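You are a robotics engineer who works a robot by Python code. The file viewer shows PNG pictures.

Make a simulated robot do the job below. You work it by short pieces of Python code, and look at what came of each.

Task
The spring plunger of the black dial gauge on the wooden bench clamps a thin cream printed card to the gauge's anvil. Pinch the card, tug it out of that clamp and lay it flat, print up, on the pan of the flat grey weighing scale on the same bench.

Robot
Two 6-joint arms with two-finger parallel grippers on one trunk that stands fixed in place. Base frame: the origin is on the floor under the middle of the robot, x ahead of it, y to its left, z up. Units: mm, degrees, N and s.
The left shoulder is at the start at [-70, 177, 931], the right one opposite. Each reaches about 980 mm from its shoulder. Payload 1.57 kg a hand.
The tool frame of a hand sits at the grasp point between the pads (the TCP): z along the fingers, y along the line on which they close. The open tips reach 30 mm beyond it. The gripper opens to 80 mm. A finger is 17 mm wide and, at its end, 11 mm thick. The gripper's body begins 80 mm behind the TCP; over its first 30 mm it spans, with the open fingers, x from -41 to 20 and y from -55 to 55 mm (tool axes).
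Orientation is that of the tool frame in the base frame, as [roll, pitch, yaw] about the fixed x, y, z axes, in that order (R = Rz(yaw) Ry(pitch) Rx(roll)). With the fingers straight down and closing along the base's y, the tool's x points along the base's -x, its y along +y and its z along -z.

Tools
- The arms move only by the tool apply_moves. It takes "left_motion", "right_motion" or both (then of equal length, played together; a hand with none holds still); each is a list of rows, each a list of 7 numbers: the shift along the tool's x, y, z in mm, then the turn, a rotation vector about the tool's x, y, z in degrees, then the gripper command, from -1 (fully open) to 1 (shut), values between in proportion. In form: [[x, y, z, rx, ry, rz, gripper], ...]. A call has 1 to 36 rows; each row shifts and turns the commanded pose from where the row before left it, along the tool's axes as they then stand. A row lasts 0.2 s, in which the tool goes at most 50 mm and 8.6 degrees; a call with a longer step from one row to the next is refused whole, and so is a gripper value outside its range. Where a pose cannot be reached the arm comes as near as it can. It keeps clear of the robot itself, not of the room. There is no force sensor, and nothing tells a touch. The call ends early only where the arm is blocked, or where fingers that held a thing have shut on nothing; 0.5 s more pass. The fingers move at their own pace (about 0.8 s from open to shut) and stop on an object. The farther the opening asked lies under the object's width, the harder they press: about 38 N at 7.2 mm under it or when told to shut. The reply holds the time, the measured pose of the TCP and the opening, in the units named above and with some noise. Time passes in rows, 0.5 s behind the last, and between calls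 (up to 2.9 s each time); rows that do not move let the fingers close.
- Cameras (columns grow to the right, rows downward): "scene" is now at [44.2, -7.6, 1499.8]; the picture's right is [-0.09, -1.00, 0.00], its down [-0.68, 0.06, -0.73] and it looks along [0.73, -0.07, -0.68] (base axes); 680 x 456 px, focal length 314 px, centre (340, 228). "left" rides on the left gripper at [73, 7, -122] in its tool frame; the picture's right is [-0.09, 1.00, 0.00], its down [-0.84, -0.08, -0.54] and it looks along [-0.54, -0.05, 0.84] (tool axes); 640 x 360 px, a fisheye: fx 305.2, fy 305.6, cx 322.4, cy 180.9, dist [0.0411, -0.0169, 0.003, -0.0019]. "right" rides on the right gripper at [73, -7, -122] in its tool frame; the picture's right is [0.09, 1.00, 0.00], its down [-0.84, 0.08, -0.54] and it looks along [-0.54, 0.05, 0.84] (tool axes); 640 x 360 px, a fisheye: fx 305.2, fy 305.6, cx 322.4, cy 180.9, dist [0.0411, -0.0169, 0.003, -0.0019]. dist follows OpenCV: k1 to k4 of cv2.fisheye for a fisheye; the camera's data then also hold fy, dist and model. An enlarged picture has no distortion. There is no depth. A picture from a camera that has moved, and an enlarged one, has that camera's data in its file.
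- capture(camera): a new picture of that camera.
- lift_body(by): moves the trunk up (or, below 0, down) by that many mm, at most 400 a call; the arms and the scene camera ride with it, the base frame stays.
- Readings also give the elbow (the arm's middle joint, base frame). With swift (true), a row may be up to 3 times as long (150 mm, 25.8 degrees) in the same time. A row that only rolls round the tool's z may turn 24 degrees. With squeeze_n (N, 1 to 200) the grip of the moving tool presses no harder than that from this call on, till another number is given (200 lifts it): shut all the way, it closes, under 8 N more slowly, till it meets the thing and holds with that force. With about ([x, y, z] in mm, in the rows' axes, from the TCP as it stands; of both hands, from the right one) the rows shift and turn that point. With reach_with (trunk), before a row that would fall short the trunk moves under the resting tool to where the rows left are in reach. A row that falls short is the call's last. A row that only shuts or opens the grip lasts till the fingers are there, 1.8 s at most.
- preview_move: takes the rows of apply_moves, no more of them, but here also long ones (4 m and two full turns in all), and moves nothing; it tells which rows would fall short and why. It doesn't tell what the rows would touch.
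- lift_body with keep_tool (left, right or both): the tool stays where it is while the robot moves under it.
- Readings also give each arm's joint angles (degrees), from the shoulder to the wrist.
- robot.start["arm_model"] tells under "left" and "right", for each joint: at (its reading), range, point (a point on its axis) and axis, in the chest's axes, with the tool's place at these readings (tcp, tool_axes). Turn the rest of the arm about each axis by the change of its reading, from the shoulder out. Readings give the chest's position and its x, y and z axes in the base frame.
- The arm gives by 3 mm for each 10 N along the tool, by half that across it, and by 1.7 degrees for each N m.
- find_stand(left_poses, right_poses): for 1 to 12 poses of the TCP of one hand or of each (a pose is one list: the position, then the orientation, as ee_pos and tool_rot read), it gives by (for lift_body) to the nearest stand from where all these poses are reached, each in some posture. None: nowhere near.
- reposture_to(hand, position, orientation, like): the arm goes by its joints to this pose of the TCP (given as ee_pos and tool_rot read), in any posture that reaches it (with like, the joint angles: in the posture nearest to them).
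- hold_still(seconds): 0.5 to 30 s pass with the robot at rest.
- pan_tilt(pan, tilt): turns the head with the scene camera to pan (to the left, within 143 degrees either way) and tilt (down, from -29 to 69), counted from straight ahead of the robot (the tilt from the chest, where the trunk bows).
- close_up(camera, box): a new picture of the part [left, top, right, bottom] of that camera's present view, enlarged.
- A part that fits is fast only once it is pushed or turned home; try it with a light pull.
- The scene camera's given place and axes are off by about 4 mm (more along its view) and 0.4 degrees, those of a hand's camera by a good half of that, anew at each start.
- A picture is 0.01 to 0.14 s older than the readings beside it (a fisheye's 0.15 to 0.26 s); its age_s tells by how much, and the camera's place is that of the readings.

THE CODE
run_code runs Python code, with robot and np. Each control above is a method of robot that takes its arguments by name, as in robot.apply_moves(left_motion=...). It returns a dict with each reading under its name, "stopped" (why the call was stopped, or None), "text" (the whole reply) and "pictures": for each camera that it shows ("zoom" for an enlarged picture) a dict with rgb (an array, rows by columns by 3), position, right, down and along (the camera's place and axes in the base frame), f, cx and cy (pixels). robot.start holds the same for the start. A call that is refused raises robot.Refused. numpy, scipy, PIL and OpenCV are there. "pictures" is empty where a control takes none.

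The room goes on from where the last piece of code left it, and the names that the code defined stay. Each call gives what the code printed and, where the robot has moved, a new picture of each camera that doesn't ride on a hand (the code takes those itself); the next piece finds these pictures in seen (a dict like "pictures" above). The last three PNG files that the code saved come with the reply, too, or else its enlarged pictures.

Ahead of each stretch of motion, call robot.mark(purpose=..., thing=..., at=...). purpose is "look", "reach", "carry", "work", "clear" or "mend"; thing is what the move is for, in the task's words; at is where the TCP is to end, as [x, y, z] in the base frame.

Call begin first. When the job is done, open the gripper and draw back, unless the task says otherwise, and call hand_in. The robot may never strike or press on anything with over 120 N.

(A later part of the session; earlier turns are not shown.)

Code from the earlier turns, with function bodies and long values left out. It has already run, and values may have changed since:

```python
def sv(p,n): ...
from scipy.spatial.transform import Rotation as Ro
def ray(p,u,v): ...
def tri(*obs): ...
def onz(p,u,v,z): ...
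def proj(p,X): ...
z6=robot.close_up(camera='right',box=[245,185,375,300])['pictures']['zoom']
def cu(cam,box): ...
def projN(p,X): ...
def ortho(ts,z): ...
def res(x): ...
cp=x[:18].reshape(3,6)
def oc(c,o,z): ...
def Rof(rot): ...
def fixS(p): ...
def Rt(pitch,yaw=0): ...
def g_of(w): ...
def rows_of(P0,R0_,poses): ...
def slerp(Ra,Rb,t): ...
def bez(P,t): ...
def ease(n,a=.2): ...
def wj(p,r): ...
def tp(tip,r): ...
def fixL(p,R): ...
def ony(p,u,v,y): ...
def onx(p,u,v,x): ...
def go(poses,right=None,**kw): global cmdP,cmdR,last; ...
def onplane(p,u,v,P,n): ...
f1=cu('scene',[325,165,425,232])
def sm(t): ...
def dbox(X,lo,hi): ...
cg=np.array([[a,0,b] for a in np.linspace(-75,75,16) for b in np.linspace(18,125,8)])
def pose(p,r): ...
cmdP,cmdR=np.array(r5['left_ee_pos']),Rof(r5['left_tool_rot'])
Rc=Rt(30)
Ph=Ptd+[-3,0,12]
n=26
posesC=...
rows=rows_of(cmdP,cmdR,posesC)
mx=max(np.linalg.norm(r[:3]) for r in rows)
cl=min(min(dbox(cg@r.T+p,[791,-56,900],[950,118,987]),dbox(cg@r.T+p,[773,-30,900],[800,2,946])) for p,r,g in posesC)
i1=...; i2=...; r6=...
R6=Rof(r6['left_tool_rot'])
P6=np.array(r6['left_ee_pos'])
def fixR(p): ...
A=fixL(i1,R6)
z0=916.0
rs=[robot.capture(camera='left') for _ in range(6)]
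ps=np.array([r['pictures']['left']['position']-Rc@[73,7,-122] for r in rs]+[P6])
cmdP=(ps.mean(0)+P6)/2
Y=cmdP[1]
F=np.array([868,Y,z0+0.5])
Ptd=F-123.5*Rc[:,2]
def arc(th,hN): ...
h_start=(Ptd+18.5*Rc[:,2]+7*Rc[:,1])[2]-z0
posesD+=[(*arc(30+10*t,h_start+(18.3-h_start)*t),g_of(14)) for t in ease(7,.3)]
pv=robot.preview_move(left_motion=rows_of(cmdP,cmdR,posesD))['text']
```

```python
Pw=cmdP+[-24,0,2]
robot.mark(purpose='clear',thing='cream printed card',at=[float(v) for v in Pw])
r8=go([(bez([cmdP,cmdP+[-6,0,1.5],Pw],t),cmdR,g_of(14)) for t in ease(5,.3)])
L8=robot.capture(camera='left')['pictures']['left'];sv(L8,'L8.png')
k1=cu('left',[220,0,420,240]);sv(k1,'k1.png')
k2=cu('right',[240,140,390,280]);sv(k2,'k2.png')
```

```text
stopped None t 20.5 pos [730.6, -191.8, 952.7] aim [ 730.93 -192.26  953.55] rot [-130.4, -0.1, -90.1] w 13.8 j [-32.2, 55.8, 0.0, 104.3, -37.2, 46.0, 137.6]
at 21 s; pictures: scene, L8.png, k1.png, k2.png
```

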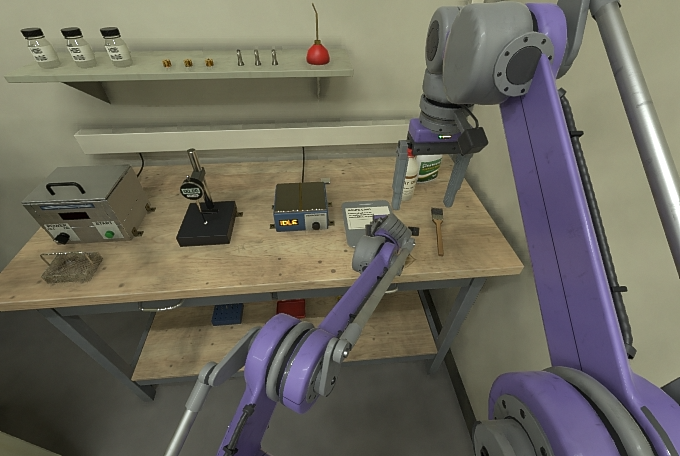

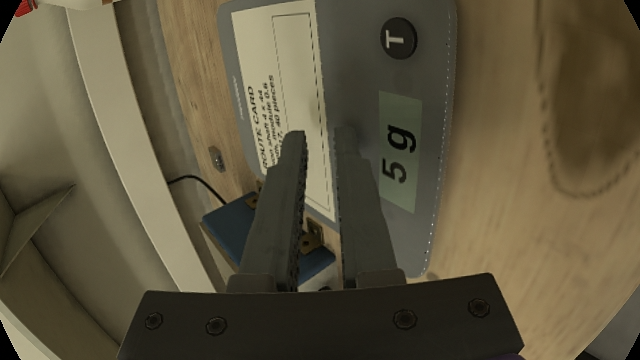

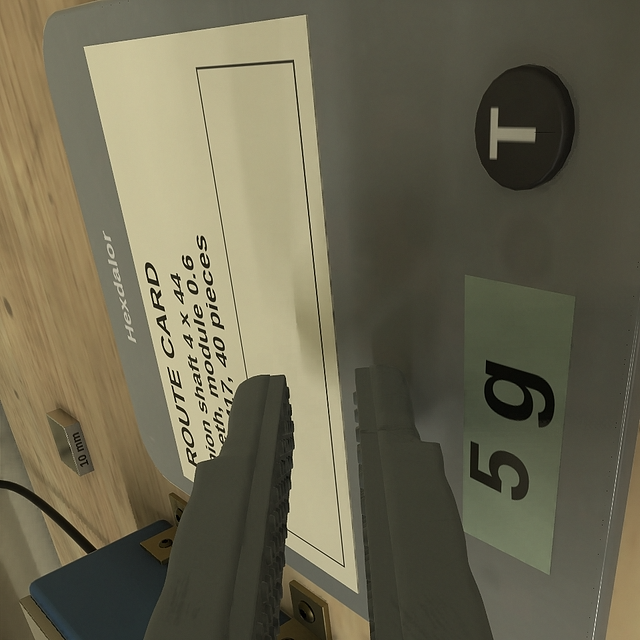

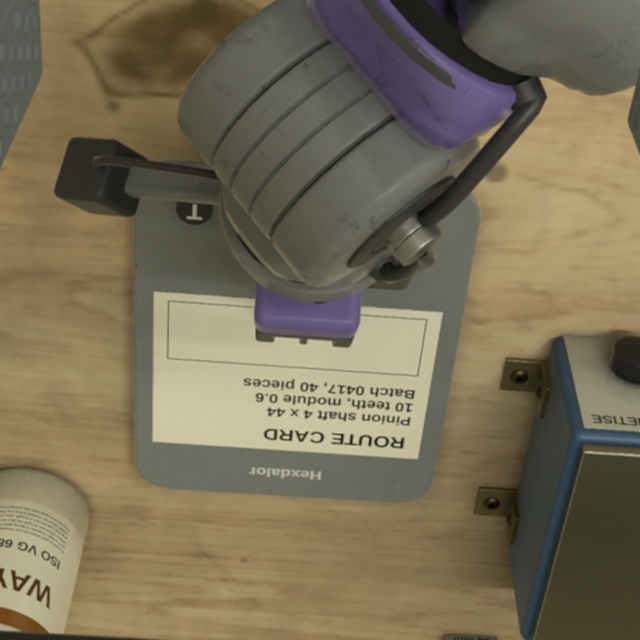

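```python
Pe=np.array([635,-70,1020.])
posesE=[(bez([cmdP,cmdP+[-35,0,40],Pe],t),cmdR,g_of(14+66*np.clip((t-.25)/.6,0,1))) for t in ease(9,.3)]
print([round((p+30*r[:,2]+(11+(1-g)*20)*r[:,1])[2]) for p,r,g in posesE])
pv=robot.preview_move(left_motion=rows_of(cmdP,cmdR,posesE))['text'];print(pv)
if pv.startswith('every row'):
    robot.mark(purpose='clear',thing='cream printed card',at=[float(v) for v in Pe])
    r9=go(posesE)
    L9=robot.capture(camera='left')['pictures']['left'];sv(L9,'L9.png')
    m1=cu('scene',[315,185,430,262]);sv(m1,'m1.png')
    m2=cu('right',[240,140,390,280]);sv(m2,'m2.png')
```

```text
[923, 930, 940, 945, 948, 952, 955, 960, 962]
every row is in reach
stopped None t 22.8 pos [634.5, -70.3, 1020.1] aim [ 635.  -70. 1020.] rot [-130.1, -0.3, -89.7] w 80.0 j [-27.1, 26.8, 0.0, 115.1, -33.3, 43.0, 132.3]
at 23 s; pictures: scene, L9.png, m1.png, m2.png
```

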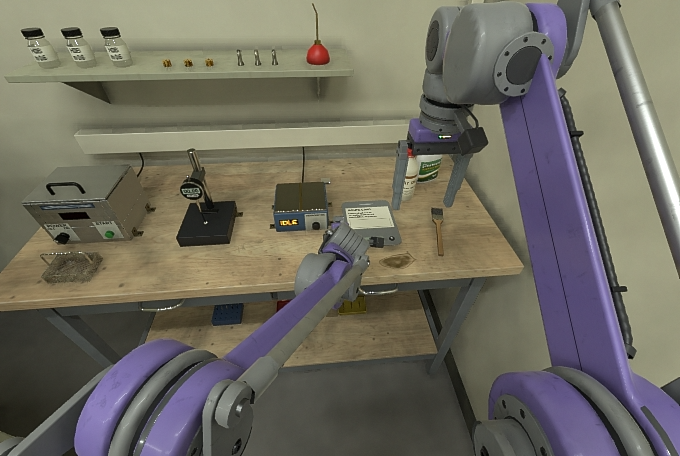

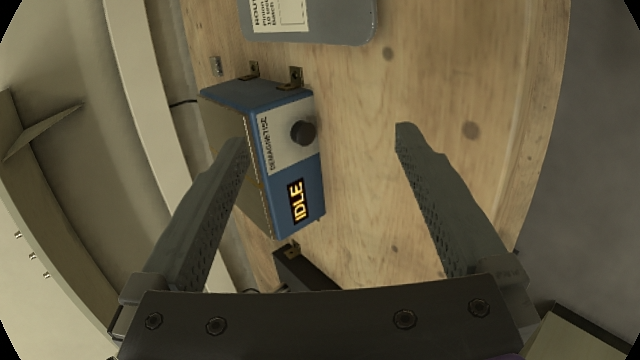

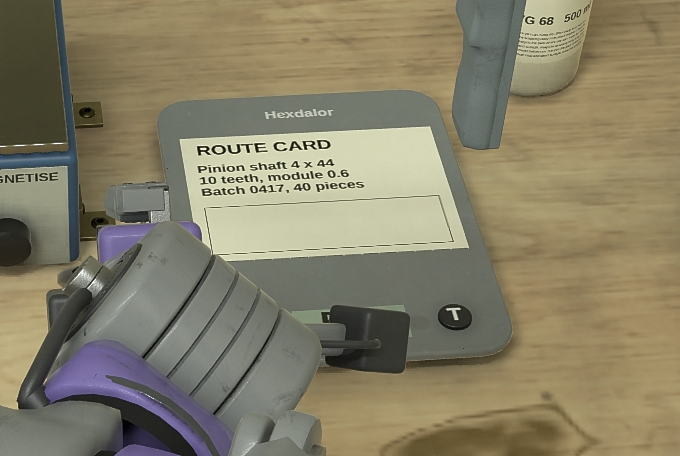

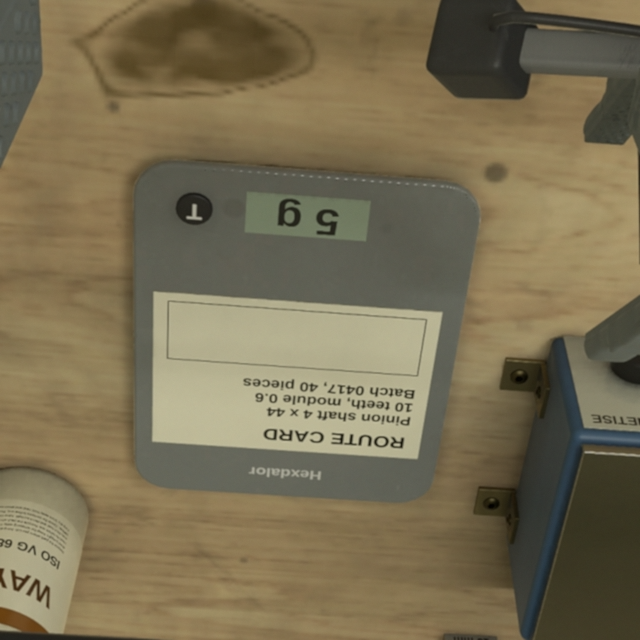

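Request:
hand_in()

```text
Handed in.
```

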